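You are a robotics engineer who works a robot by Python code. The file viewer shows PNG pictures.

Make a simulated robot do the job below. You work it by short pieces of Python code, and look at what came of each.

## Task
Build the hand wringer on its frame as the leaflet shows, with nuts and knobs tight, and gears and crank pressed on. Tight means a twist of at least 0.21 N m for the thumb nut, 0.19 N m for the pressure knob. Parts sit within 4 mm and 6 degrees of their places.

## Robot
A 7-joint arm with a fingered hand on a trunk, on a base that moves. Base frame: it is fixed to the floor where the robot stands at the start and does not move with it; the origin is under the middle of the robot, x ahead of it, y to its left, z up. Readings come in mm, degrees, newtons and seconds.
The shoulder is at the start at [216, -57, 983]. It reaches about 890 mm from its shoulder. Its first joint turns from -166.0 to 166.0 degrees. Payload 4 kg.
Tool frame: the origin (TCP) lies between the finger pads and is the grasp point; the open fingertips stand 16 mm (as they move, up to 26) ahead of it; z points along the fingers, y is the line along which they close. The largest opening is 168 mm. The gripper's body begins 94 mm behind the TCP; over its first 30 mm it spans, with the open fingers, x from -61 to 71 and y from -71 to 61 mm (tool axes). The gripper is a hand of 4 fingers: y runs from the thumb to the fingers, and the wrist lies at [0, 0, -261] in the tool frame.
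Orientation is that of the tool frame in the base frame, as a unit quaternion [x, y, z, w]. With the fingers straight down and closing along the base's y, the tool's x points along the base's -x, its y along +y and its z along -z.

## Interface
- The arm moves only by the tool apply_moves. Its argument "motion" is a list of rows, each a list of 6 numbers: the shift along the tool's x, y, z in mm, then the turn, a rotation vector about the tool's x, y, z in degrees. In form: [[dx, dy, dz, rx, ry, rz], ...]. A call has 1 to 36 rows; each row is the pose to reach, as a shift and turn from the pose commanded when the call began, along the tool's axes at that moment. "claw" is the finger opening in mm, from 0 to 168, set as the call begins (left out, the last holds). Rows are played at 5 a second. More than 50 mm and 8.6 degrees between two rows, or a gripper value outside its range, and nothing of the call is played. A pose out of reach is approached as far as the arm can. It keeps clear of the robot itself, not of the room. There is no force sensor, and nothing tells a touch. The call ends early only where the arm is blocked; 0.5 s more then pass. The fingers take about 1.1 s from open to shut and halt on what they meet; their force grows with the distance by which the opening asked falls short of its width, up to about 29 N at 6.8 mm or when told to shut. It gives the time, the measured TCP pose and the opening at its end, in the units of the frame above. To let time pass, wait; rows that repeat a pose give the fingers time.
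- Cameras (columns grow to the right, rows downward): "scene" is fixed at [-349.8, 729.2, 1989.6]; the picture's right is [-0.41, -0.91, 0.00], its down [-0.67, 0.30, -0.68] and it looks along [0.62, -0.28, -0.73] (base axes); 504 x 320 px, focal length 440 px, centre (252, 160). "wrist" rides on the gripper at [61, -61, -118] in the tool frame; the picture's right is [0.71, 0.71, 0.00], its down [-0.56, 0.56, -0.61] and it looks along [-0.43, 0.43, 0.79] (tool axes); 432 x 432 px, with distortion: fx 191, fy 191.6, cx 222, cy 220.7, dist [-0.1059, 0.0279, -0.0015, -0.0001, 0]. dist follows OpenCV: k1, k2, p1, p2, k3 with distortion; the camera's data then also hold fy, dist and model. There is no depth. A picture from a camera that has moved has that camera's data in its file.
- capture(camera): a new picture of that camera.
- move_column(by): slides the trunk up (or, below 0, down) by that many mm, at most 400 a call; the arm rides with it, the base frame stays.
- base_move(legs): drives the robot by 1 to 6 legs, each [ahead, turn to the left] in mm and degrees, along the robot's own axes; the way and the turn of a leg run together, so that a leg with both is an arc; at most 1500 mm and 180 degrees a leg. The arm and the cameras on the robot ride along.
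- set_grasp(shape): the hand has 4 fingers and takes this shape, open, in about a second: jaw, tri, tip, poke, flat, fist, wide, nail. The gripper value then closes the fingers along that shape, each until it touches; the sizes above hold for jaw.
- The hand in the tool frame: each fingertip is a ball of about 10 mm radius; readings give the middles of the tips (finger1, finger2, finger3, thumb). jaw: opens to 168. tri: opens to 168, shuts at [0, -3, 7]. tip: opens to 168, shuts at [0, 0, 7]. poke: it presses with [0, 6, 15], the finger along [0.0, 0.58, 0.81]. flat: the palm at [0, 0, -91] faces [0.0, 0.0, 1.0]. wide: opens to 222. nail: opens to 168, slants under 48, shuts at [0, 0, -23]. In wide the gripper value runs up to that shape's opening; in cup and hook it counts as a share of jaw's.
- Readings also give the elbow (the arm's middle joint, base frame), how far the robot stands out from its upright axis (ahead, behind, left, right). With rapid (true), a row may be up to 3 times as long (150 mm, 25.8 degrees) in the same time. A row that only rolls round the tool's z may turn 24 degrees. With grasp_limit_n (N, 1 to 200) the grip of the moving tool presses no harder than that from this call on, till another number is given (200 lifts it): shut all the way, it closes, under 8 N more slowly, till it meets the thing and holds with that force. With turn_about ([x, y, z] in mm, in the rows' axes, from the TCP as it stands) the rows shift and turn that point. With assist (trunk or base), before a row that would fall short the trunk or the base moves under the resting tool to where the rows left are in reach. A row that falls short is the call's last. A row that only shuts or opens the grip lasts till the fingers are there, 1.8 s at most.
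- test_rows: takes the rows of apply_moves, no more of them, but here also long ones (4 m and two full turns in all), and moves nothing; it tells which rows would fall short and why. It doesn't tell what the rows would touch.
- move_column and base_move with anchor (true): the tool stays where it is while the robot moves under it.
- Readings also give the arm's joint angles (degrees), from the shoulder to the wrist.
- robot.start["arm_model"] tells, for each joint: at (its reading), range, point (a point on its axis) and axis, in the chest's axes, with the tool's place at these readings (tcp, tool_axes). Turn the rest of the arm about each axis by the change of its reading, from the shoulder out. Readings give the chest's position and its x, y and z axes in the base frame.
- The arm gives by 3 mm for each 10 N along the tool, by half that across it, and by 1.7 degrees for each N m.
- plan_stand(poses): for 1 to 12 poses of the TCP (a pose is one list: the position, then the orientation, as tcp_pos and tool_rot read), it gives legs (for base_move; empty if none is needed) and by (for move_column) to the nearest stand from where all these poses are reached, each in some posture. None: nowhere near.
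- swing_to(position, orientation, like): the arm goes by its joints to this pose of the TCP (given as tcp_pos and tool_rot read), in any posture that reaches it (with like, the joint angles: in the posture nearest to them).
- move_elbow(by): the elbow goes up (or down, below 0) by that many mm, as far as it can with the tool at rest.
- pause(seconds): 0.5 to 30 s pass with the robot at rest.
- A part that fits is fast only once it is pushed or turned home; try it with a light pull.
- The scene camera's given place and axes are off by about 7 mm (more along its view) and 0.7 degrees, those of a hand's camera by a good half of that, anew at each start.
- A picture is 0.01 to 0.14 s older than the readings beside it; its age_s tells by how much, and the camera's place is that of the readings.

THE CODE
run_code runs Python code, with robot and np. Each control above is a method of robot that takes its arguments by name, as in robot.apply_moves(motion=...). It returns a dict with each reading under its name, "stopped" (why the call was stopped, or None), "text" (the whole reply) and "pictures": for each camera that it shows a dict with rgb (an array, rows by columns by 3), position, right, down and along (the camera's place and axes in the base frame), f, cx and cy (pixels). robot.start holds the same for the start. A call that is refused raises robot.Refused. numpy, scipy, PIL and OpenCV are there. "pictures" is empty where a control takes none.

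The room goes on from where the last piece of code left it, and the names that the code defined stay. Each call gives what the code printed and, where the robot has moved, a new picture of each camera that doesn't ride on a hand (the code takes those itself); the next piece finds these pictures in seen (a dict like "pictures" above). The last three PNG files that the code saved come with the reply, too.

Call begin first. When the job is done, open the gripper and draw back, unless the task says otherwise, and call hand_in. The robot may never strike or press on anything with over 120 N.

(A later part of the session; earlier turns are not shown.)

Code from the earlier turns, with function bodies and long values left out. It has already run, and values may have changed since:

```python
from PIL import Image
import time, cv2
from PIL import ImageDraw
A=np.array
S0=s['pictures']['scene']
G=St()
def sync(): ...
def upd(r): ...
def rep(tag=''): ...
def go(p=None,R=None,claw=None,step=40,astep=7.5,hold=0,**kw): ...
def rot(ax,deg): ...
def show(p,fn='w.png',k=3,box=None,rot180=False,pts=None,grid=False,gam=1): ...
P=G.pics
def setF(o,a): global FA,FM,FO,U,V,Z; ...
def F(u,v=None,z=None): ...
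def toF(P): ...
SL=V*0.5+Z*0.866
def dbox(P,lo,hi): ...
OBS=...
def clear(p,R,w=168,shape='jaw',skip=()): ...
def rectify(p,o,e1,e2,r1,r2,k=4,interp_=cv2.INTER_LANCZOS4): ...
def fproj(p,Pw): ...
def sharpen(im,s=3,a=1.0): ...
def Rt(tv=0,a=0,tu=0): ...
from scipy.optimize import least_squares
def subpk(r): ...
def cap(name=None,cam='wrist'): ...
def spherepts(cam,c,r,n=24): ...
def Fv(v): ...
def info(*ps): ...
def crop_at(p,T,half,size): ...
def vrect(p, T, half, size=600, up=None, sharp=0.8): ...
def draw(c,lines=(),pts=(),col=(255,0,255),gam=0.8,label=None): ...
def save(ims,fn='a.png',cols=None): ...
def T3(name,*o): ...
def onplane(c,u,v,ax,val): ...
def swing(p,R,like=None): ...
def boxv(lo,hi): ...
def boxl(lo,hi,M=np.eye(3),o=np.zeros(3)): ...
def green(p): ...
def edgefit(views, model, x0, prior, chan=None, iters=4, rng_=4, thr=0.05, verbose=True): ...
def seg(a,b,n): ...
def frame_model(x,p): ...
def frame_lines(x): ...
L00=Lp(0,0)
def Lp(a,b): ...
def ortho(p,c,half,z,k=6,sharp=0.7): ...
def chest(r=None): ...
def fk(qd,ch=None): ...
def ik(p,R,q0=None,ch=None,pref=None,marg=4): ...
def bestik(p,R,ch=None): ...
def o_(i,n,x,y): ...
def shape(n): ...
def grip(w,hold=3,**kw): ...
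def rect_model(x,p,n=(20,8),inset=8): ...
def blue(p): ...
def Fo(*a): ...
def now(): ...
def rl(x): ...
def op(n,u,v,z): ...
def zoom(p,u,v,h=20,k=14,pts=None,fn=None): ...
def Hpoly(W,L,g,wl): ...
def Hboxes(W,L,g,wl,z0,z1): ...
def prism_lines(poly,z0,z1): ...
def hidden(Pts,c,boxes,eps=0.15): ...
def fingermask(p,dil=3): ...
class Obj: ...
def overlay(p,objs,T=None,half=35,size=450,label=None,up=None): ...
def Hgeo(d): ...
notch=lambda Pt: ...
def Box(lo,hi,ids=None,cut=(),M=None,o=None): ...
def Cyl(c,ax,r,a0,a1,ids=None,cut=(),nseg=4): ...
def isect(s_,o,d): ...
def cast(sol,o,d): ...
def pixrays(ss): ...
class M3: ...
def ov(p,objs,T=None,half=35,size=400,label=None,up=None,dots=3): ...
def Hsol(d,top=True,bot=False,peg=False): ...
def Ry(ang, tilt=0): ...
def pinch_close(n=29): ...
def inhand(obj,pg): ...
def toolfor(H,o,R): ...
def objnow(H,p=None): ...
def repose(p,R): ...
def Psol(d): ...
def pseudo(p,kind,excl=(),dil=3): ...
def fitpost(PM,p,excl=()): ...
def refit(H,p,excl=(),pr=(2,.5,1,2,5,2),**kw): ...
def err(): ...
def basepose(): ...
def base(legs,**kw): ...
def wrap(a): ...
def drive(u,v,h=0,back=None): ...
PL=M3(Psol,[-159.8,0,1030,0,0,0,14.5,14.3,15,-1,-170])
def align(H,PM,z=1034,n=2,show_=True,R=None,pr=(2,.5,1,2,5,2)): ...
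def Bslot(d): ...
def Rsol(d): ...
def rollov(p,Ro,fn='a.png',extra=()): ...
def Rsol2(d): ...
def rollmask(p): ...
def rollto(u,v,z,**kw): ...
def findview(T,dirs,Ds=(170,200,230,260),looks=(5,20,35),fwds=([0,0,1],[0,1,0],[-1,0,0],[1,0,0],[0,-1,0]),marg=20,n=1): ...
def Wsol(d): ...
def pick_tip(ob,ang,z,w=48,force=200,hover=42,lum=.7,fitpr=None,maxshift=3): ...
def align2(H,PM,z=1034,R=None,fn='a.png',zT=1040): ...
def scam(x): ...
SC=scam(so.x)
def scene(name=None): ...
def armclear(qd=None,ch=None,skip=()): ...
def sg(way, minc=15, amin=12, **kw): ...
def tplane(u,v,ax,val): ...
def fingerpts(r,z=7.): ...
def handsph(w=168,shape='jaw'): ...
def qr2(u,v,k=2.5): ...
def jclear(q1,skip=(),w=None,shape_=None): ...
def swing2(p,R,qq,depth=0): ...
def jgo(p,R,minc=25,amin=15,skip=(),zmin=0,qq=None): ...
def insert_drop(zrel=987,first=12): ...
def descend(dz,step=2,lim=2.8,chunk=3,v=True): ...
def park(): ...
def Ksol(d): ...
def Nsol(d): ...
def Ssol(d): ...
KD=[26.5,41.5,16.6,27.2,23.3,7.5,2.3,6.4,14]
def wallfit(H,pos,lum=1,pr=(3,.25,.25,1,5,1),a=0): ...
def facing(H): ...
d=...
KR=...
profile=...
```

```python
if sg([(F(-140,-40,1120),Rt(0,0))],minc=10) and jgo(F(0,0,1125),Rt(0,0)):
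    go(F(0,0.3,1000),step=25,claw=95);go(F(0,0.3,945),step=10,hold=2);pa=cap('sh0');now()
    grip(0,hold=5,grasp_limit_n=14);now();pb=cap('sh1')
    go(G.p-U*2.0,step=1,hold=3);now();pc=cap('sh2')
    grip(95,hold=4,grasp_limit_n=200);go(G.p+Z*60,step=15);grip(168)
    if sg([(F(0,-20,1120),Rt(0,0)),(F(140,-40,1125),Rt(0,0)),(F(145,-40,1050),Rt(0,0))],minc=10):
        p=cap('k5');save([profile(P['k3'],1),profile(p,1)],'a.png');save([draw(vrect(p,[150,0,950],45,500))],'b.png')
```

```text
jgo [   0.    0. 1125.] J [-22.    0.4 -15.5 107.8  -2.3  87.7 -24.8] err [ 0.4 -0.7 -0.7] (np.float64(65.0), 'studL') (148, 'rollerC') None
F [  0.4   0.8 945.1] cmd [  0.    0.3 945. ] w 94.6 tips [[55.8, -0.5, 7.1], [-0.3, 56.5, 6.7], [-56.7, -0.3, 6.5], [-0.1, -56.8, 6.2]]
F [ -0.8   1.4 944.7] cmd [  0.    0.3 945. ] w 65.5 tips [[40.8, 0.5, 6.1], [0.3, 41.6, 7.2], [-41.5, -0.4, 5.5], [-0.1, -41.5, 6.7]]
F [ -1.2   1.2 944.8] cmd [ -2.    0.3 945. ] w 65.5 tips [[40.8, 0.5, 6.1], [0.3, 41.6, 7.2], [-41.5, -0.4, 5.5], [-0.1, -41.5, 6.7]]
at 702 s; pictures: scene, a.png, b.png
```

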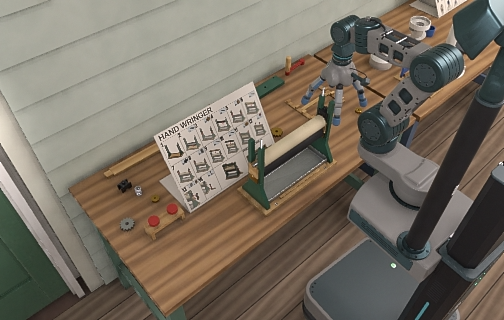

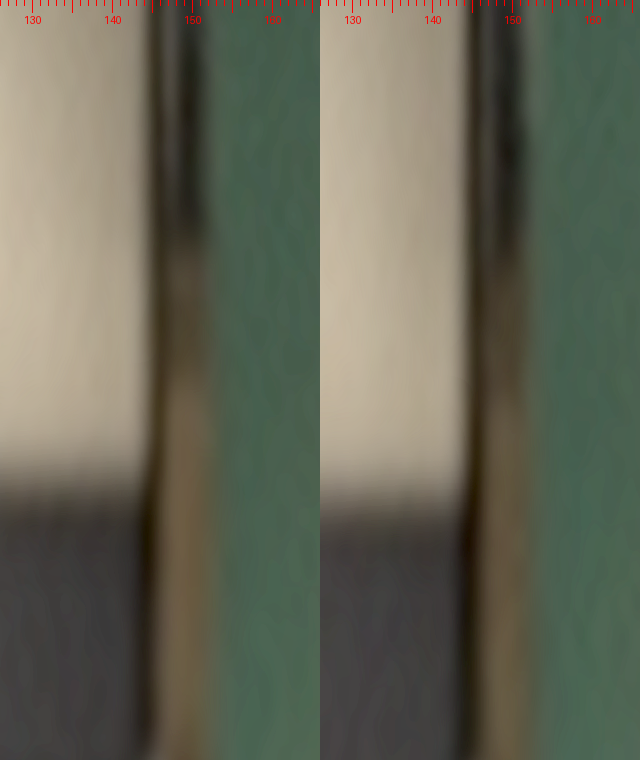

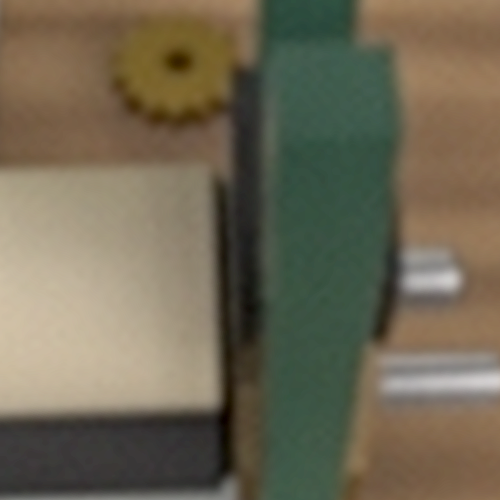

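```python
save([draw(vrect(P[n],[k*155,0,950],40,400,up=[0,1,0])) for k in(1,-1) for n in('sh0','sh1','sh2')],'a.png',3)
```

```text
at 702 s; pictures: a.png
```

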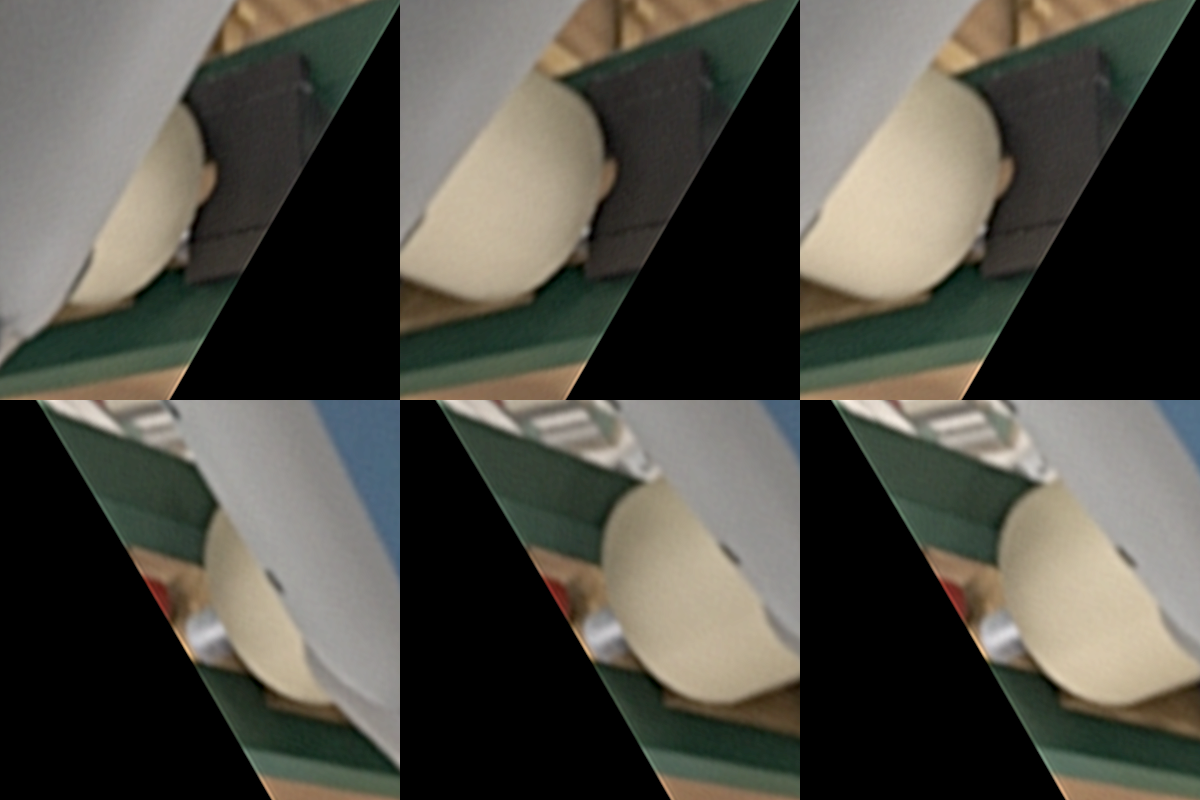

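```python
if sg([(F(140,-40,1120),Rt(0,0))],minc=10) and jgo(F(0,0,1125),Rt(0,0)):
    go(F(0,0.3,1000),step=25,claw=95);go(F(0,0.3,944),step=10,hold=2)
    grip(0,hold=5,grasp_limit_n=200);go(G.p+Z*1,hold=1);ims=[]
    def blk(p): 
        c=vrect(p,[155,0,950],40,300,up=[0,1,0]);return c,c['rgb'][55:80,190:220].reshape(-1,3).mean(0)
    c,m0=blk(cap());ims.append(draw(c))
    for i in range(5):
        go(G.p-U*1.1,hold=3);c,m=blk(cap());ims.append(draw(c));print(i,err(),m0,m)
        if m[1]-m[0]>8: break
    save(ims,'a.png',3)
```

```text
jgo [   0.    0. 1125.] J [-22.   -1.1 -15.2 107.5   2.   87.8 -27.7] err [-0.5  0.7 -0.6] (np.float64(43.1), 'studR') (131, 'postR') None
0 [ 0.9  1.5 -1.9] [35.5 52.5 41.4] [30.2 45.4 35.6]
at 712 s; pictures: scene, a.png
```

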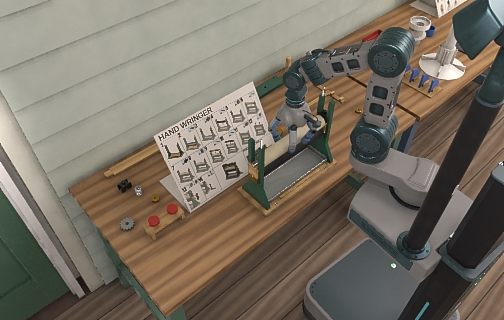

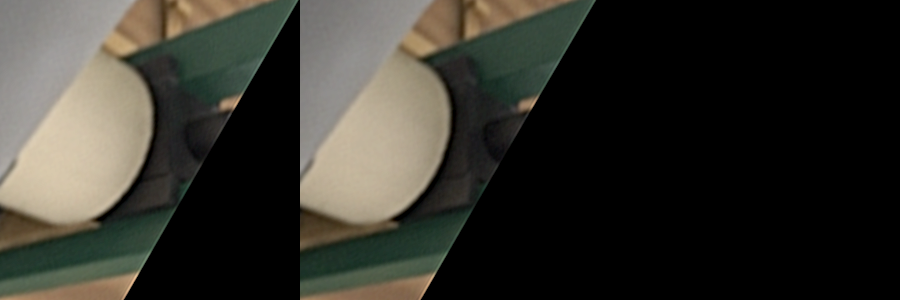

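```python
go(G.p-Z*1,hold=2);grip(95,hold=4);go(G.p+Z*60,step=15);grip(168)
if sg([(F(0,-20,1120),Rt(0,0)),(F(-143,-40,1125),Rt(0,0)),(F(-145,-40,1050),Rt(0,0))],minc=10): cap('k4')
if sg([(F(-143,-40,1125),Rt(0,0)),(F(140,-40,1125),Rt(0,0)),(F(145,-40,1050),Rt(0,0))],minc=10): cap('k5')
save([profile(P['k4'],-1)[300:],profile(P['k5'],1)[300:]],'a.png')
sg([(F(145,-40,1125),Rt(0,0))],minc=10)
if jgo(F(300,0,1130),Rt(0,80)) and sg([(F(300,0,1000),Rt(0,80))]):
    p=cap('k2');save([ov(p,[KR],T=[170,0,935],half=45,size=500),draw(vrect(p,[170,0,935],45,500))],'b.png')
```

```text
jgo [ 300.   -0. 1130.] J [  32.3  -19.8  -11.4  102.9   -4.3   88.4 -136.9] err [ 0.8 -0.8 -0.7] (np.float64(55.8), 'studR') (131, 'postR') None
at 730 s; pictures: scene, a.png, b.png
```

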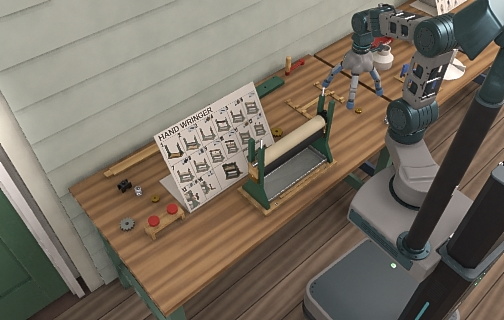

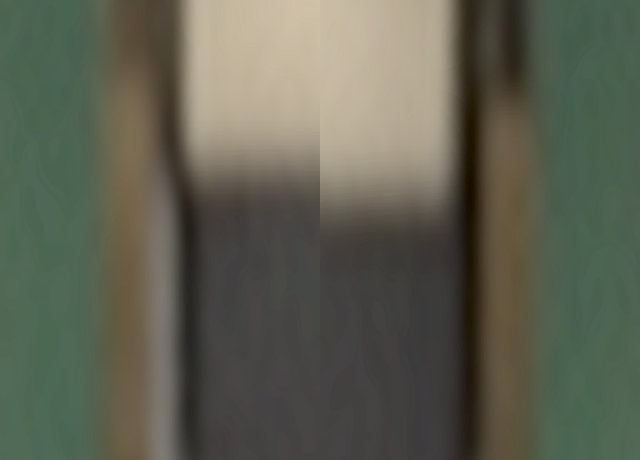

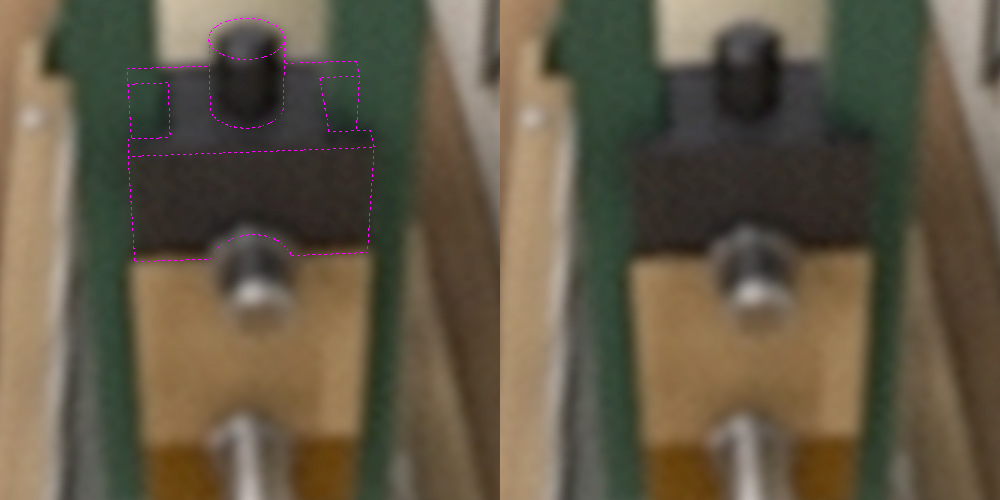

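```python
def to_left(v=-355):
    if not park(): return False
    drive(-262,-470,0)
    t=G.last['trunk travel left (down, up)'][1]
    if t>6: upd(robot.move_column(by=t-3));sync()
    (u,v0),h=basepose();print('hdg',h)
    if abs(h)>1.2: base([[0,-h]])
    assert u>-275
    base([[v-v0,0]]);print(toF(G.last['chest position']));return True
sg([(F(300,0,1120),Rt(0,60))])
if to_left():
    if jgo(F(-470,250,1080),Rt(15,0)) and sg([(F(-480,340,900),Rt(0,0)),(F(-480,350,850),Rt(0,0))]):
        rep();cap('l2')
        if sg([(F(-490,330,850),Rt(0,-70))]): cap('l3');rep()
        save([ortho(P[n],(-470,335),(70,70),765,4) for n in('l2','l3')],'a.png')
```

```text
jgo [ 154.8  -66.3 1190. ] J [  0.2  -0.4 -42.  113.    0.8  97.  -45.3] err [0.7 0.6 0.2] (np.float64(61.0), 'studR') (131, 'postR') None
[[0.0, -84.1], [-391.5, 0.0], [0.0, 87.9]]
base (array([-264.4, -473.6]), 0.03999999999999915) None clock: 742.5
hdg -0.060000000000002274
base (array([-262.4, -358.1]), -0.46000000000000085) None clock: 744.7
[-261.5 -356.8 1101. ]
jgo [-470.  250. 1080.] J [-27.5   2.5   7.6  94.6  13.3  63.4 -33.2] err [-1.1  0.5  0.3] (np.float64(84.1), 'leaf') (66, 'postL') None
 t=750.2 tcp [727.6 747.5 849.7] err [-0.4 -0.3 -0.3] rerr [-0.2 -0.1  0.2] w 167.7 stop None J [-20.7   2.1  59.3  56.7   0.4  64.1 -27.2]
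 t=752.6 tcp [706.5 751.3 850.4] err [ 0.6 -0.2  0.4] rerr [-0.1  0.1 -0.1] w 167.7 stop None J [-29.5  12.   55.7  63.4   0.1  61.   42.1]
at 753 s; pictures: scene, a.png
```

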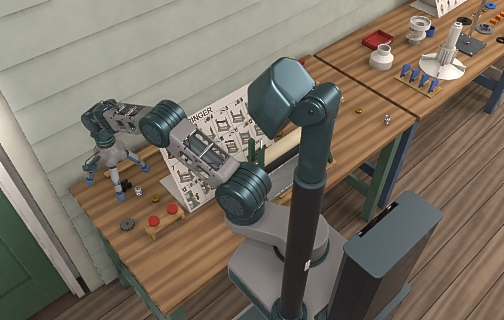

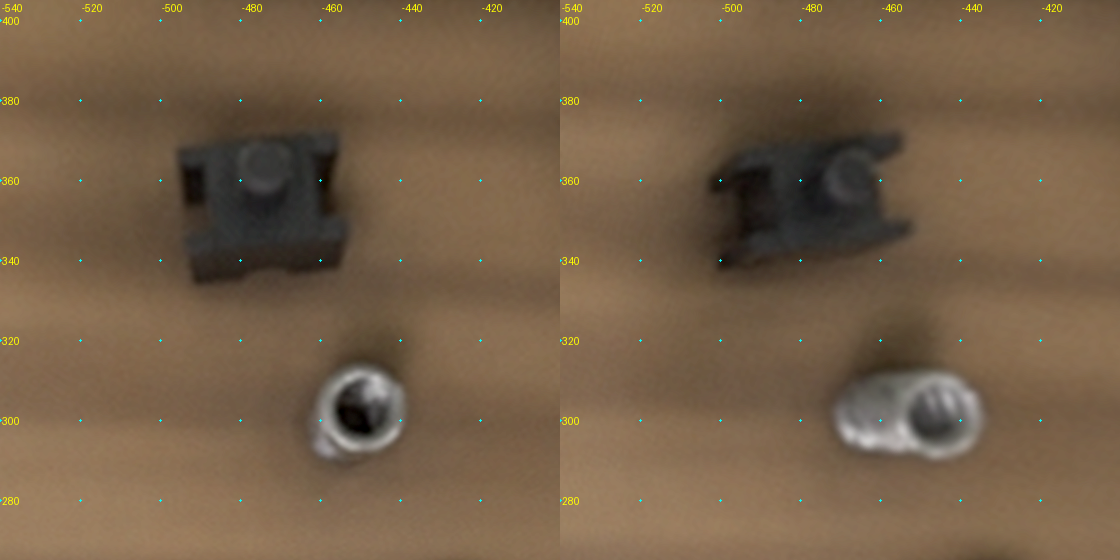

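```python
K2=M3(Ksol,[-474,357,742,0,0,96,*KD]);K2.fit([P['l2'],P['l3']],[5,5,0,0,0,5]+[0]*9,iters=(1.5,0),lum=1)
SD=[10.2,29.5,7.7];S2=M3(Ssol,[-451,301,742,0,0,0,*SD]);S2.fit([P['l2'],P['l3'],P['l1']],[5,5,0,0,0,0,0,0,0],iters=(1.5,0),lum=.3)
OBS['springL']=([S2.x[0]-9,S2.x[1]-9,740],[S2.x[0]+9,S2.x[1]+9,772])
u,v=K2.x[0]-3,K2.x[1]-.3;R=Ry(93.5);print(clear(F(u,v,764),R,41,'tip',skip=('table',)),armclear(bestik(F(u,v,764),R)[0]))
sg([(F(u-10,v-10,860),R)]);shape('tip');grip(48)
go(F(u,v,810),step=15,hold=1);p=cap('hov');o2=M3(Ksol,K2.x.copy());o2.fit([p],[5,5,0,0,0,5]+[0]*9,iters=(1.5,0),lum=1)
save([cv2.resize(p['rgb'],(450,450)),ov(p,[o2,S2],half=42,size=450)],'a.png');print(armclear())
```

```text
x [-474.73, 356.43, 742.0, 0.0, 0.0, 96.65, 26.5, 41.5, 16.6, 27.2, 23.3, 7.5, 2.3, 6.4, 14.0] sd [0.11, 0.09, 0.28] res [4.2, 5.5]
x [-450.2, 301.54, 742.0, 0.0, 0.0, 0.0, 10.2, 29.5, 7.7] sd [0.06, 0.06] res [3.6, 3.6, 2.9]
(np.float64(5.7), 'springL') (54, 'leaf')
x [-474.18, 356.67, 742.0, 0.0, 0.0, 96.51, 26.5, 41.5, 16.6, 27.2, 23.3, 7.5, 2.3, 6.4, 14.0] sd [0.16, 0.14, 0.46] res [5.7]
(83, 'wall')
at 760 s; pictures: scene, a.png
```

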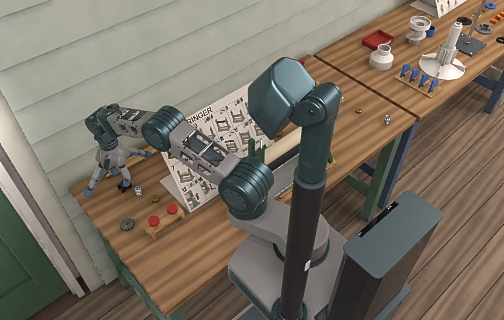

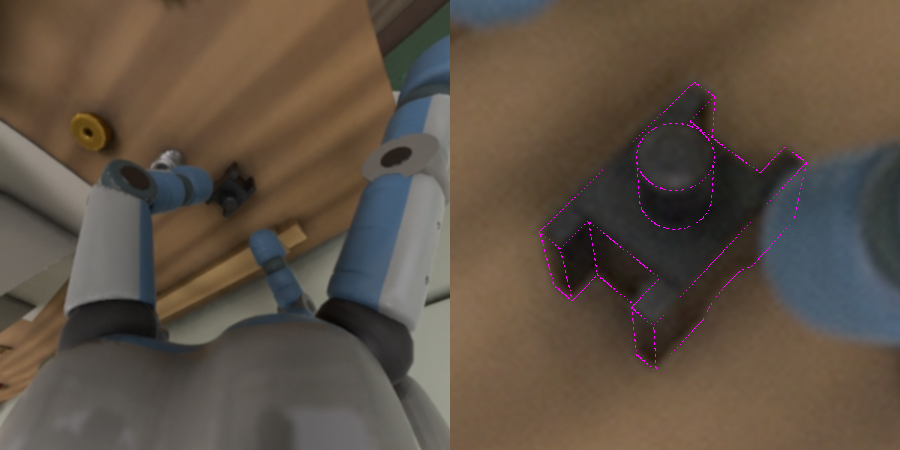

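```python
K2.x[:2]=[-474.5,356.5];u,v=K2.x[0]-3,K2.x[1]-.3
go(F(u,v,785),step=10,claw=41,hold=2);go(F(u,v,765),step=5,hold=2);now()
grip(0,hold=5);now();pg=cap('pg');go(F(u,v,790),step=6);go(F(u,v,860),step=20,hold=1);now();p=cap('lift')
H=inhand(K2,pg);H.R0=np.round(H.R0);H.x[2]+=.7;print(H.x[:3])
if sg([(F(-470,320,1000),R)],step=25):
    base([[-90,0]]);wallfit(H,(-350,170,1100))
    if jgo(F(-160,0,1150),Ry(180)): d=align2(H,PL,1033,R=facing(H));print(d)
```

```text
F [-476.7  356.9  765.1] cmd [-477.5  356.2  765. ] w 40.3 tips [[123.6, 0.3, -12.5], [-0.3, 28.9, 6.3], [-124.1, 0.0, -13.2], [-0.4, -30.3, 7.7]]
F [-477.7  356.3  764.9] cmd [-477.5  356.2  765. ] w 23.8 tips [[98.3, 0.5, 5.5], [0.3, 20.2, 5.9], [-99.0, -0.4, 4.0], [0.5, -18.8, 4.7]]
F [-478.1  356.4  859.4] cmd [-477.5  356.2  860. ] w 23.8 tips [[97.1, 0.3, 4.0], [0.3, 20.2, 5.9], [-98.3, -0.6, 4.8], [0.5, -18.8, 4.7]]
[-3.1  0.  23.7]
base (array([-257.3, -445.2]), -0.6600000000000001) None clock: 773.8
JGO BLOCKED (np.float64(5.3), 'leaf') (173, 'postL') 1001 [-17.4   3.7 -19.5 130.3  10.   27.7 -39.7]
tips [[97.1, 0.3, 4.0], [0.0, 18.7, 5.8], [-96.5, -0.1, 6.4], [0.5, -18.8, 4.7]]
x [-4.09, 0.21, 23.77, -1.07, -0.27, -3.12, 26.5, 41.5, 16.6, 27.2, 23.3, 7.5, 2.3, 6.4, 14.0] sd [0.13, 0.13, 0.2, 0.35, 0.39, 0.25] res [6.0]
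JGO BLOCKED (np.float64(5.9), 'leaf') (132, 'postL') 1001 [  14.4    0.   -19.   106.4    0.2   92.6 -105. ]
at 774 s; pictures: scene, b.png
```

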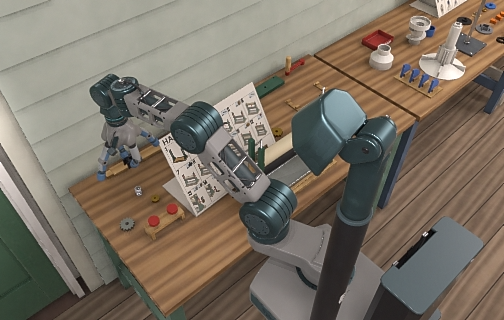

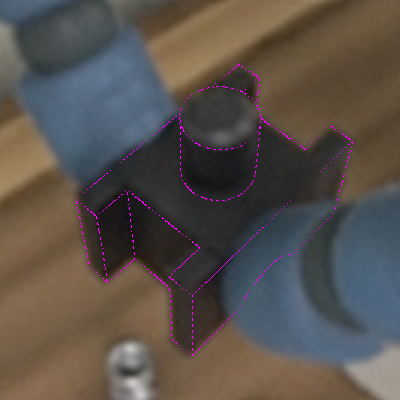

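```python
S2_=scene('mis');now()
def crop(im,b,k): return cv2.resize(im[b[1]:b[3],b[0]:b[2]],None,fx=k,fy=k,interpolation=cv2.INTER_LANCZOS4)
b=(90,70,300,240)
save([crop(P['trs']['rgb'],b,3.5),crop(S2_['rgb'],b,3.5)],'a.png')
p=cap('mis2');show(p,'b.png',k=2.2,rot180=True)
```

```text
F [-471.3  230.2  999.6] cmd [-471.3  230.2  999.6] w 23.8 tips [[97.1, 0.3, 4.0], [0.0, 18.7, 5.8], [-96.5, -0.1, 6.4], [0.5, -18.8, 4.7]]
at 774 s; pictures: a.png, b.png
```

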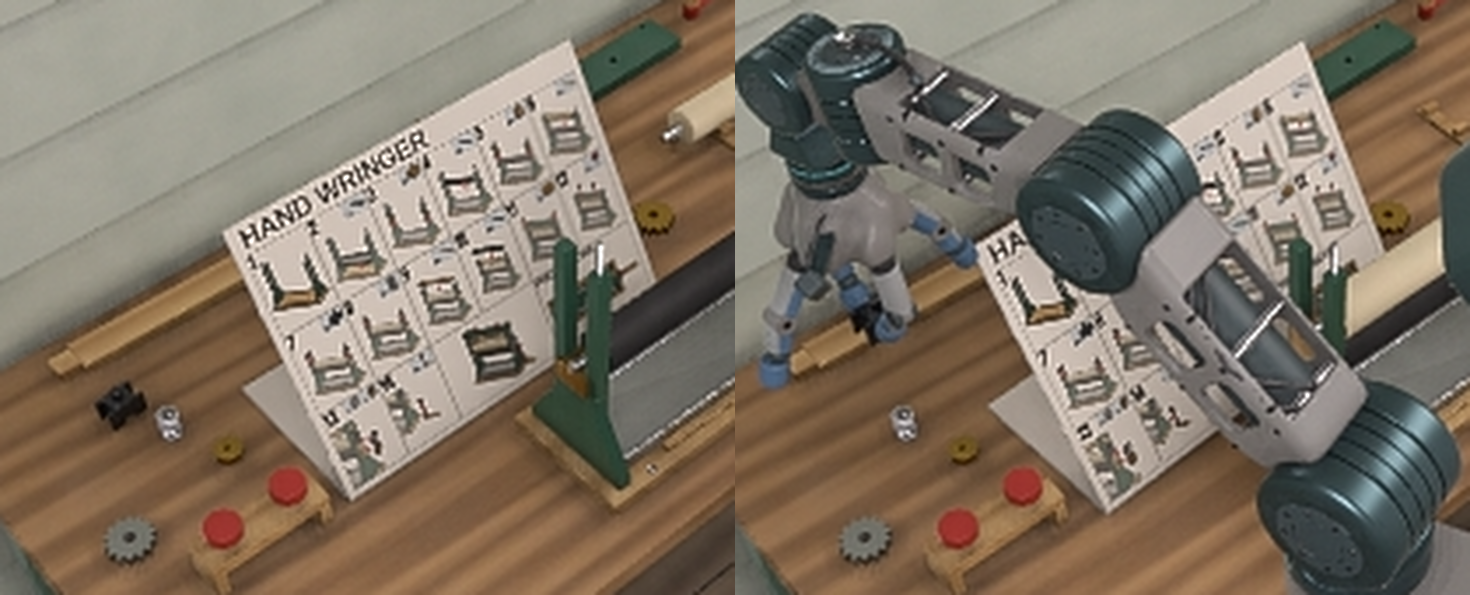

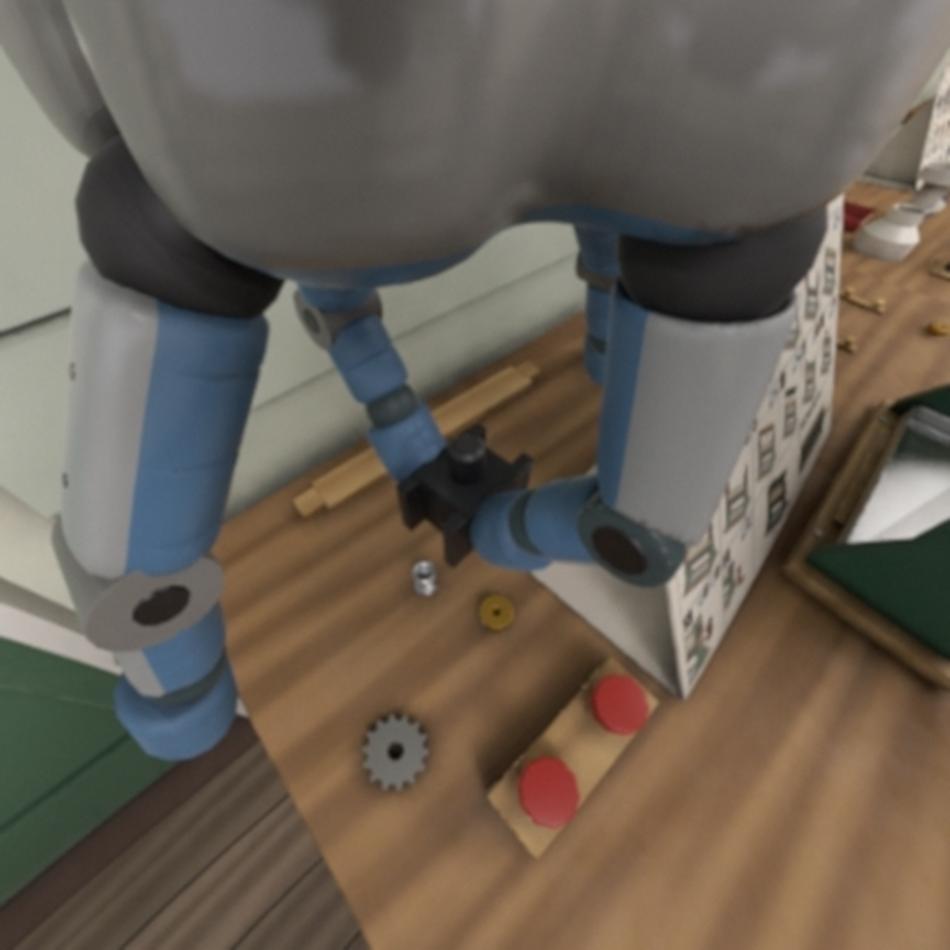

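```python
go(G.p-U*15+V*8,step=5);go(G.p-U*25,step=10);go(G.p+Z*90,step=20,hold=1)
S3=scene('mis3');p=cap('mis4')
def leafmodel(x,view=None):
    M=rot([0,0,1],x[2]);o=L00+Fv([x[0],x[1],0]);return o,M@U,M@SL
def leafcorners(x): 
    o,a,b=leafmodel(x);return A([o,o+429*a,o+429*a+303*b,o+303*b,o+M_(x)@V*190])
M_=lambda x:rot([0,0,1],x[2])
# compare by matching patches between the old and the new scene picture
ga=cv2.cvtColor(S0['rgb'],cv2.COLOR_RGB2GRAY).astype(np.float32);gb=cv2.cvtColor(S3['rgb'],cv2.COLOR_RGB2GRAY).astype(np.float32);ob=[]
for a in(40,110,180,320,390):
    for b_ in(40,130,220):
        u0,v0=fproj(SC,Lp(a,b_))[0];u1,v1=int(u0),int(v0);k=subpk(cv2.matchTemplate(gb[v1-16:v1+17,u1-16:u1+17],ga[v1-8:v1+9,u1-8:u1+9],cv2.TM_CCOEFF_NORMED))
        if k and k[2]>.8: ob.append((a,b_,u0+k[0]-8,v0+k[1]-8))
ob=A(ob);print(len(ob))
def rs(x):
    o,a,b=leafmodel(x);return (fproj(SC,o+ob[:,:1]*a+ob[:,1:2]*b)-ob[:,2:]).ravel()
so=least_squares(rs,np.zeros(3),loss='soft_l1',f_scale=.3);LX=so.x;print(LX,abs(so.fun).max(),toF(leafcorners(LX)))
show(S3,'a.png',k=4,box=(90,70,300,240),pts=fproj(SC,leafcorners(LX)))
```

```text
!! clock: 777.4
tcp_pos: [611.8, 745.0, 1066.4]
tool_rot: [0.568, 0.823, 0.001, 0.001]
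grip_width: 23.8
shape: tip
fingertips: [[97.1, 0.3, 4.0], [0.0, 18.7, 5.8], [-97.0, 0.6, 5.4], [-0.3, -20.3, 4.4]]
joint angles: [-22.8, 0.8, 57.8, 15.6, -0.3, 106.6, 18.5]
elbow: [404.3, 579.3, 1212.1]
out of reach, approached as far as the arm can: row 4 (row 4: the arm can't take that pose from this posture; short by 6.0 mm and 0.0 degrees)
joints allow a turn about the tool's z of: [150.0, -190.0]
trunk travel left (down, up): [-585.0, 5.0]
robot x, y, heading: [34.8, 299.2, 16.6]
stands out: [753.0, 263.0, 364.0, 267.0]
chest position: [32.8, 304.2, 1102.3]
chest axes: [[0.9568, 0.2906, -0.0001], [-0.2906, 0.9568, -0.0003], [0.0, 0.0004, 1.0]]
3
[  7.  -26.8   3.5] 0.11046256379441388 [[-364.9   78.2  738. ]
 [  63.2  104.5  738. ]
 [  53.9  255.7 1000.4]
 [-374.3  229.4 1000.4]
 [-376.6  267.8  738. ]]
at 777 s; pictures: scene, a.png
```

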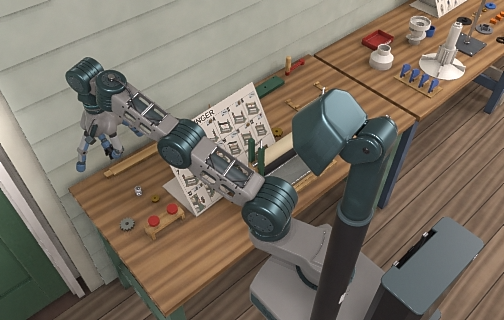

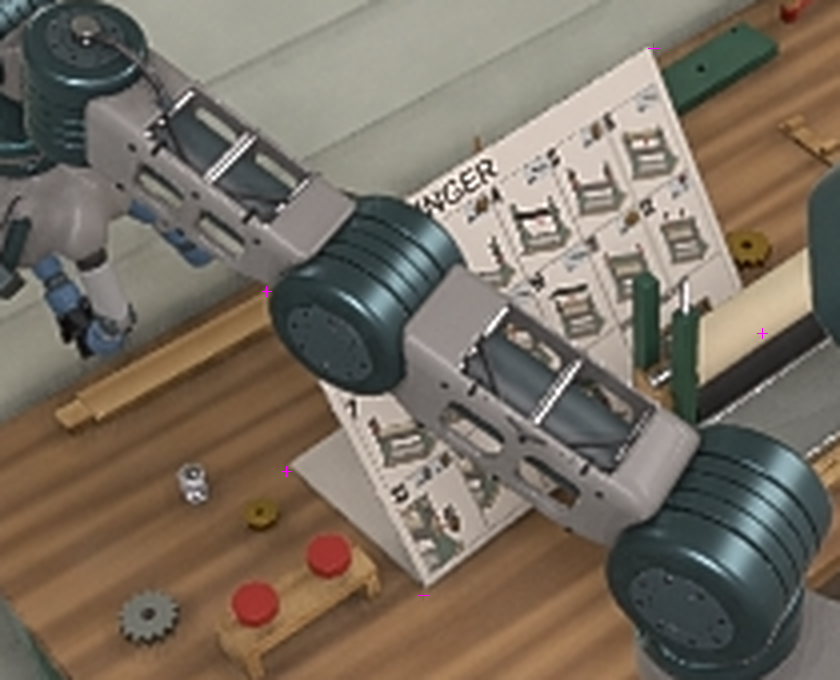

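```python
def setleaf(x):
    global LO,LM
    o,a,b=leafmodel(x);LO=o;LM=np.stack([a,b,np.cross(a,b)],1)
setleaf(LX)
for k in list(OBS):
    if k.startswith('gus1'): lo,hi=OBS[k];OBS[k]=([lo[0]-8,lo[1]-22,lo[2]],[hi[0]-2,hi[1]-20,hi[2]])
def leafd(C): return dbox((C-LO)@LM,[0,0,-5],[430,304,0])
def clear(p,R,w=168,shape='jaw',skip=()):
    S=handsph(w,shape);C=p+S[:,:3]@R.T;Cf=toF(C);o={}
    for n,(lo,hi) in OBS.items():
        if n not in skip: o[n]=(dbox(Cf,lo,hi)-S[:,3]).min()
    o['leaf']=(leafd(C)-S[:,3]).min();n=min(o,key=o.get);return float(round(o[n],1)),n
def armclear(qd=None,ch=None,skip=()):
    qd=G.last['joint angles'] if qd is None else qd;_,_,pt,ax=fk(qd,ch);S=[[*(pt[1]+Z*dz),70] for dz in(-40,20,80)]
    for a,b,r in((pt[2],pt[3],58),(pt[3],pt[4],55),(pt[4],pt[5],55)): S+=[[*(a+(b-a)*t),r] for t in np.linspace(0,1,6)]
    S=A(S);Cf=toF(S[:,:3]);o={n:(dbox(Cf,*b)-S[:,3]).min() for n,b in OBS.items() if n not in skip}
    o['leaf']=(leafd(S[:,:3])-S[:,3]).min();n=min(o,key=o.get);return round(o[n]),n
_base=base
def base(legs,minc=30,**kw):
    cp,cR=chest();qd=A(G.last['joint angles']);hc=[];ac=[]
    for d,t in legs:
        n=max(1,int(abs(d)/15+abs(t)/3))
        for i in range(n):
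            cR=rot([0,0,1],t/n)@cR;cp=cp+cR[:,0]*d/n;a,b,_,_=fk(qd,(cp,cR));hc.append(clear(a,b,G.last['grip_width'],G.last['shape']));ac.append(armclear(qd,(cp,cR)))
    if min(hc)[0]<minc or min(ac)[0]<20: raise RuntimeError('base move too close %s %s'%(min(hc),min(ac)))
    return _base(legs,**kw)
def wallfit(H,pos,lum=1,pr=(3,.25,.25,1,5,1),a=0):
    if not jgo(F(*pos),Rt(42,a),minc=25): raise RuntimeError('no wall pose')
    p=cap('wall');f=G.last['fingertips'];print('tips',f);H.x[1]=(f[1][1]+f[3][1])/2
    H.fit([p],list(pr)+[0]*(len(H.x)-6),iters=(1,0,0),lum=lum);save([ov(p,[H],size=400,T=toF(G.p+G.R[:,2]*6))],'b.png')
wallfit(H,(-380,170,1130))
if jgo(F(-160,0,1150),Ry(180)): d=align2(H,PL,1033,R=facing(H));print(d)
```

```text
jgo [-380.  170. 1130.] J [-23.8   6.2 -18.5 123.1  14.   34.1 -40.1] err [-0.2  1.   0.3] (65.1, 'leaf') (184, 'studL') None
tips [[97.1, 0.3, 4.0], [0.0, 18.7, 5.8], [-97.0, 0.6, 5.4], [-0.3, -20.3, 4.4]]
x [-3.88, 0.31, 23.99, -1.79, 0.66, -2.88, 26.5, 41.5, 16.6, 27.2, 23.3, 7.5, 2.3, 6.4, 14.0] sd [0.09, 0.08, 0.14, 0.24, 0.28, 0.13] res [7.7]
jgo [-160.    0. 1150.] J [  17.4   -5.   -18.8  105.9   -0.5   92.9 -102.3] err [-0.4  1.6  1.1] (62.4, 'studL') (131, 'postL') None
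post [-159.88, 0.62] [0.11, 0.11] obj [-159.55, 0.19, 1046.73] [  0.1  -0.  179.9]
post [-159.66, 0.9] [0.09, 0.1] obj [-159.32, 0.75, 1039.23] [  0.1  -0.  179.9]
post [-159.99, 0.75] [0.08, 0.08] obj [-160.27, -0.27, 1033.08] [  0.1  -0.  179.9]
tips mid y -0.8 model 0.31
[-0.1  0.5]
at 791 s; pictures: scene, b.png, a.png
```

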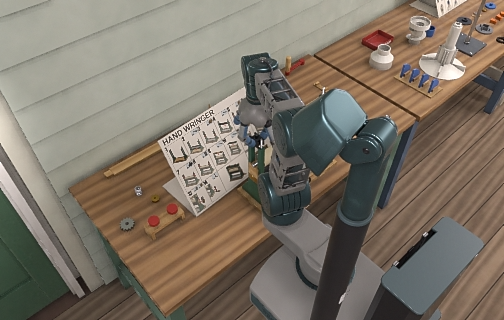

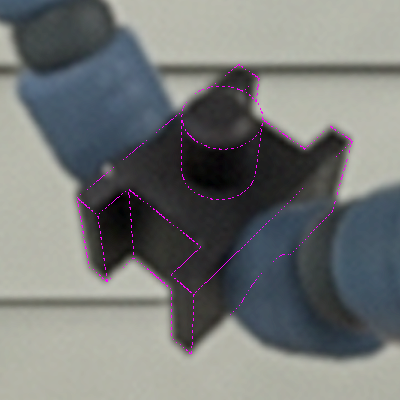

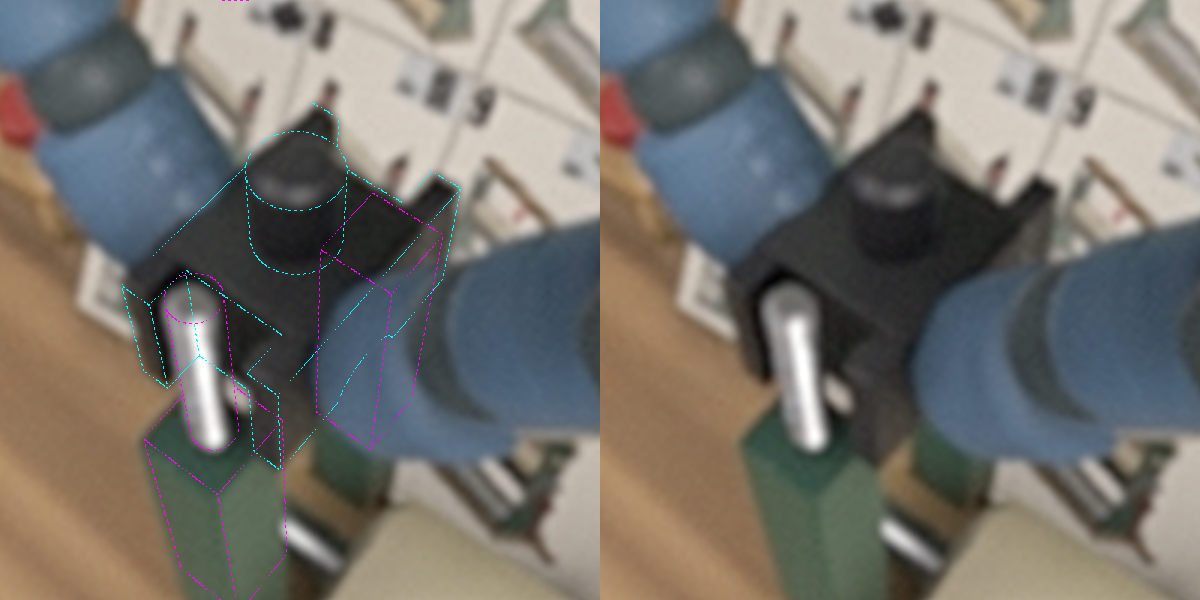

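```python
p=P['al'];H.x[1]=-.5;refit(H,p,pr=(1,.3,.3,1,2,1),lum=1);o,rv=objnow(H,p);print(o,rv)
go(G.p+Fv([-0.7,0.3,0]))
if insert_drop():
    KL=M3(Ksol,[-159.8,0,936,0,0,0,*KD]);p=P['drop']
    save([ov(p,[KL],half=40,size=500)],'a.png')
```

```text
in hand [-4.11, -0.29, 23.78, -2.2, 0.24, -2.88] [13.5]
[-159.7   -0.1 1033.3] [  0.7  -0.7 179.9]
free [[1053.9, -0.9], [1050.9, -0.2], [1047.9, 0.3], [1044.9, -0.2]]
free [[1024.9, 1.2], [1004.9, 0.7], [987.0, -1.1]]
at 803 s; pictures: scene, a.png
```

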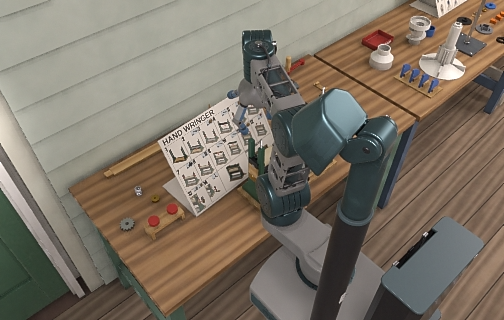

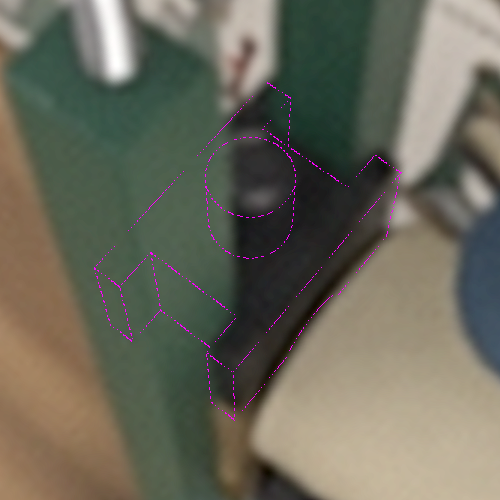

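```python
OBS.pop('springL')
if park():
    base([[-357-basepose()[0][1],0]])
    if jgo(F(-470,290,1040),Rt(10,-45)) and sg([(F(-450.2,301.5,900),Ry(90))]):
        grip(46);go(F(-450.2,301.5,815),step=20,hold=1);p=cap('hov');rep();print(armclear())
        o2=M3(Ssol,S2.x.copy());o2.fit([p],[5,5,0,0,0,0,0,0,0],iters=(1.5,0),lum=.3)
        save([cv2.resize(p['rgb'],(450,450)),ov(p,[o2],half=30,size=450)],'a.png')
```

```text
jgo [-252.7  -55.1 1190. ] J [  7.1 -10.2 -41.7 113.5  -6.3  96.3 -35.2] err [-1.1  0.6 -0.3] (56.3, 'studL') (134, 'postL') None
base (array([-262.6, -358.1]), -0.360000000000003) None clock: 806.5
jgo [-470.  290. 1040.] J [-21.3  -2.1  21.5  82.8  10.   66.   13.2] err [ 0.3  1.1 -0.7] (57.6, 'leaf') (56, 'postL') None
 t=813.3 tcp [692.3 704.6 815. ] err [ 1.8 -0.4  0. ] rerr [ 0.1  0.1 -0.3] w 45.4 stop None J [-17.7  -0.1  50.6  81.5  -0.1  47.8  17.6]
(71, 'leaf')
x [-449.87, 301.9, 742.0, 0.0, 0.0, 0.0, 10.2, 29.5, 7.7] sd [0.08, 0.08] res [2.7]
at 813 s; pictures: scene, a.png
```

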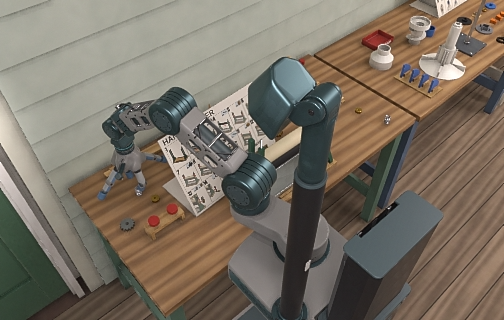

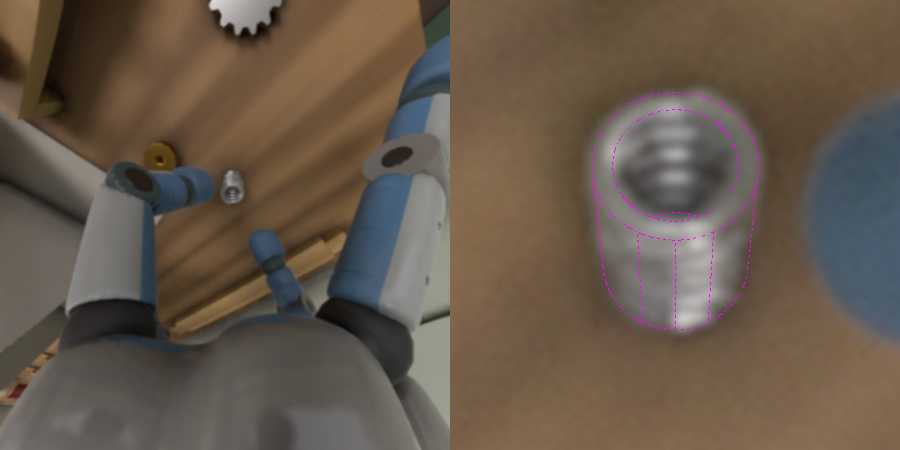

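```python
def pick_spring(S,ang):
    u,v=S.x[:2];go(F(u,v,790),Ry(ang),step=10,claw=36,hold=1);go(F(u,v,769.5),step=5,hold=2);now()
    grip(0,hold=8,grasp_limit_n=7.5);now();pg=cap('pg');go(F(u,v,790),step=5);go(F(u,v,850),step=15,hold=1);now();p=cap('lift')
    f=G.last['fingertips'];H=M3(Ssol,[0,(f[1][1]+f[3][1])/2,28,0,0,0,*SD],np.diag([-1.,1,-1]),'T')
    H.fit([p],[3,.4,.4,4,6,0,0,0,0],iters=(1.5,0,0),lum=.3);save([ov(pg,[H],size=400,half=30,T=toF(pg['est'][0])-[0,0,12]),ov(p,[H],size=400,half=30,T=toF(G.p)-[0,0,12])],'a.png');return H
S2.x[:2]=[-450.1,301.7];H=pick_spring(S2,90)
```

```text
F [-448.8  301.7  769.8] cmd [-450.1  301.7  769.5] w 36.4 tips [[124.4, -0.5, -12.9], [0.0, 26.3, 6.0], [-123.8, -0.3, -13.2], [-0.2, -26.9, 5.9]]
F [-448.9  301.6  769.6] cmd [-450.1  301.7  769.5] w 19.5 tips [[98.7, 0.1, 3.9], [-0.1, 19.4, 6.1], [-96.9, 0.2, 5.2], [0.0, -15.9, 5.9]]
F [-449.5  300.6  851.4] cmd [-450.1  301.7  850. ] w 19.5 tips [[97.2, -0.1, 5.0], [-0.1, 19.4, 6.1], [-96.9, 0.2, 5.2], [0.0, -15.9, 5.9]]
x [-0.29, 1.35, 28.11, -0.49, 0.22, 0.0, 10.2, 29.5, 7.7] sd [0.31, 0.3, 0.36, 0.7, 0.68] res [4.0]
at 821 s; pictures: scene, a.png
```

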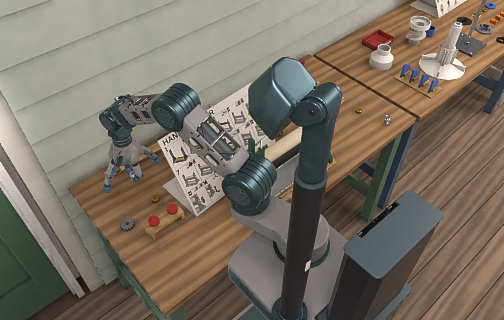

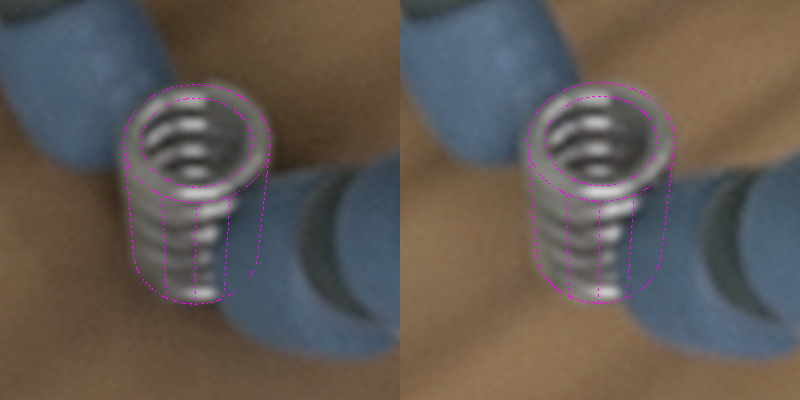

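```python
def spring_over(H,PM):
    if not jgo(F(PM.x[0],0,1150),Ry(180)): return False
    Rs=facing(H)
    for z in(1070,1035,1000):
        tp,tR=toolfor(H,[PM.x[0],0,z],Rs);go(tp,tR,step=12,hold=1)
        if z==1070: p=cap();Q=fitpost(PM,p,[H]);print('post',Q.x[:2].round(2).tolist())
    p=cap('sp');K=M3(Ksol,[PM.x[0],0,936,0,0,0,*KD]);print(objnow(H,p),err(),G.last['fingertips'])
    save([ov(p,[K,H],T=[PM.x[0],0,992],half=35,size=550),draw(vrect(p,[PM.x[0],0,992],35,550))],'a.png');return True
if sg([(F(-460,295,1040),Ry(90))],step=25) and park():
    base([[-90,0]]);spring_over(H,PL)
```

```text
jgo [-260.1   31.8 1190. ] J [  0.6  -1.5 -42.5 113.9  -0.3  96.7 -43.9] err [ 0.3  1.  -0.6] (61.9, 'leaf') (67, 'postL') None
base (array([-261.5, -440.7]), -0.26000000000000156) None clock: 828.3
jgo [-159.8   -0.  1150. ] J [  16.2   -3.3  -18.8  106.2    1.4   92.7 -104.8] err [ 0.5  0.6 -0.8] (69.7, 'studL') (131, 'postL') None
post [-158.8, 0.45]
!! clock: 836.1
tcp_pos: [494.6, 338.3, 1057.3]
tool_rot: [0.806, -0.592, -0.008, 0.002]
grip_width: 20.1
shape: tip
fingertips: [[97.2, -0.1, 5.0], [0.2, 4.7, -2.3], [-96.9, 0.2, 5.2], [-0.2, -24.2, 8.4]]
joint angles: [55.1, -60.6, -4.0, 110.3, -2.6, 74.4, -172.4]
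elbow: [237.9, 226.4, 1363.9]
joints allow a turn about the tool's z of: [360.0, 0.0]
trunk travel left (down, up): [-586.0, 4.0]
robot x, y, heading: [37.8, 304.7, 17.0]
stands out: [538.0, 263.0, 267.0, 267.0]
chest position: [33.0, 304.0, 1101.3]
chest axes: [[0.9568, 0.2908, 0.0004], [-0.2908, 0.9568, -0.0002], [-0.0005, 0.0001, 1.0]]
stopped in row 4: the arm was blocked; the commanded pose is now the measured one
(array([-158.7,    3.9, 1029.2]), array([  -0.6,   -1.9, -179.8])) [0. 0. 0.] [[97.2, -0.1, 5.0], [0.2, 4.7, -2.3], [-96.9, 0.2, 5.2], [-0.2, -24.2, 8.4]]
at 836 s; pictures: scene, a.png
```

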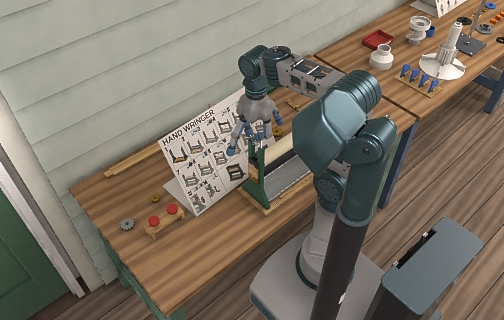

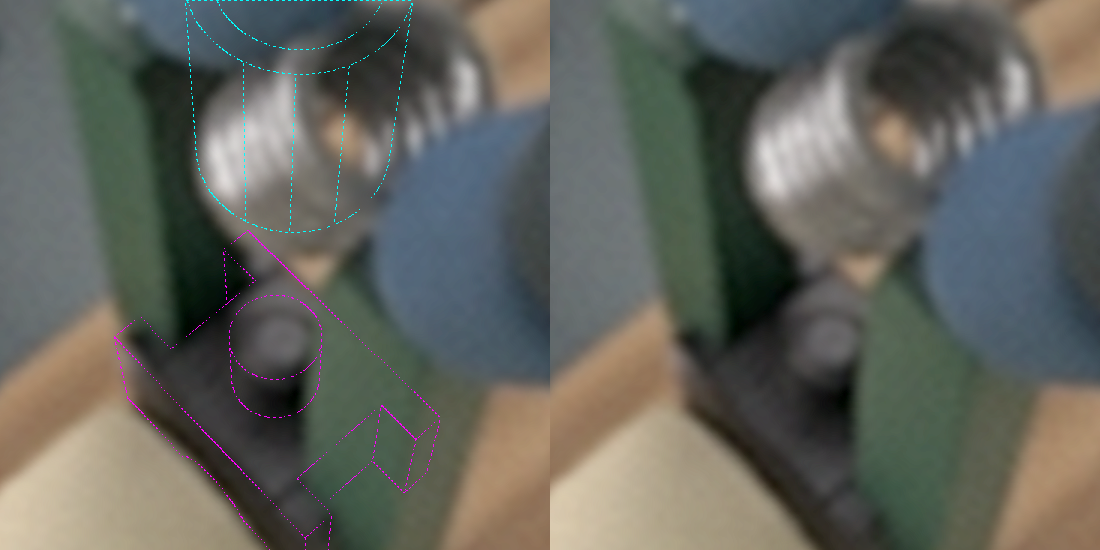

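```python
p=cap('bad');S4=scene();now();print(toF(G.p),(G.R.T@FM).round(2).tolist())
show(p,'a.png',k=5,box=(140,130,320,290),gam=.8);u,v=fproj(SC,F(-160,0,1050))[0].astype(int);show(S4,'b.png',k=9,box=(u-40,v-40,u+40,v+40))
```

```text
F [-158.1    5.6 1057.3] cmd [-158.1    5.6 1057.3] w 20.1 tips [[97.2, -0.1, 5.0], [0.2, 4.7, -2.3], [-96.9, 0.2, 5.2], [-0.2, -24.2, 8.4]]
[-158.1    5.6 1057.3] [[1.0, 0.0, -0.01], [0.0, -1.0, 0.01], [-0.01, -0.01, -1.0]]
at 836 s; pictures: a.png, b.png
```

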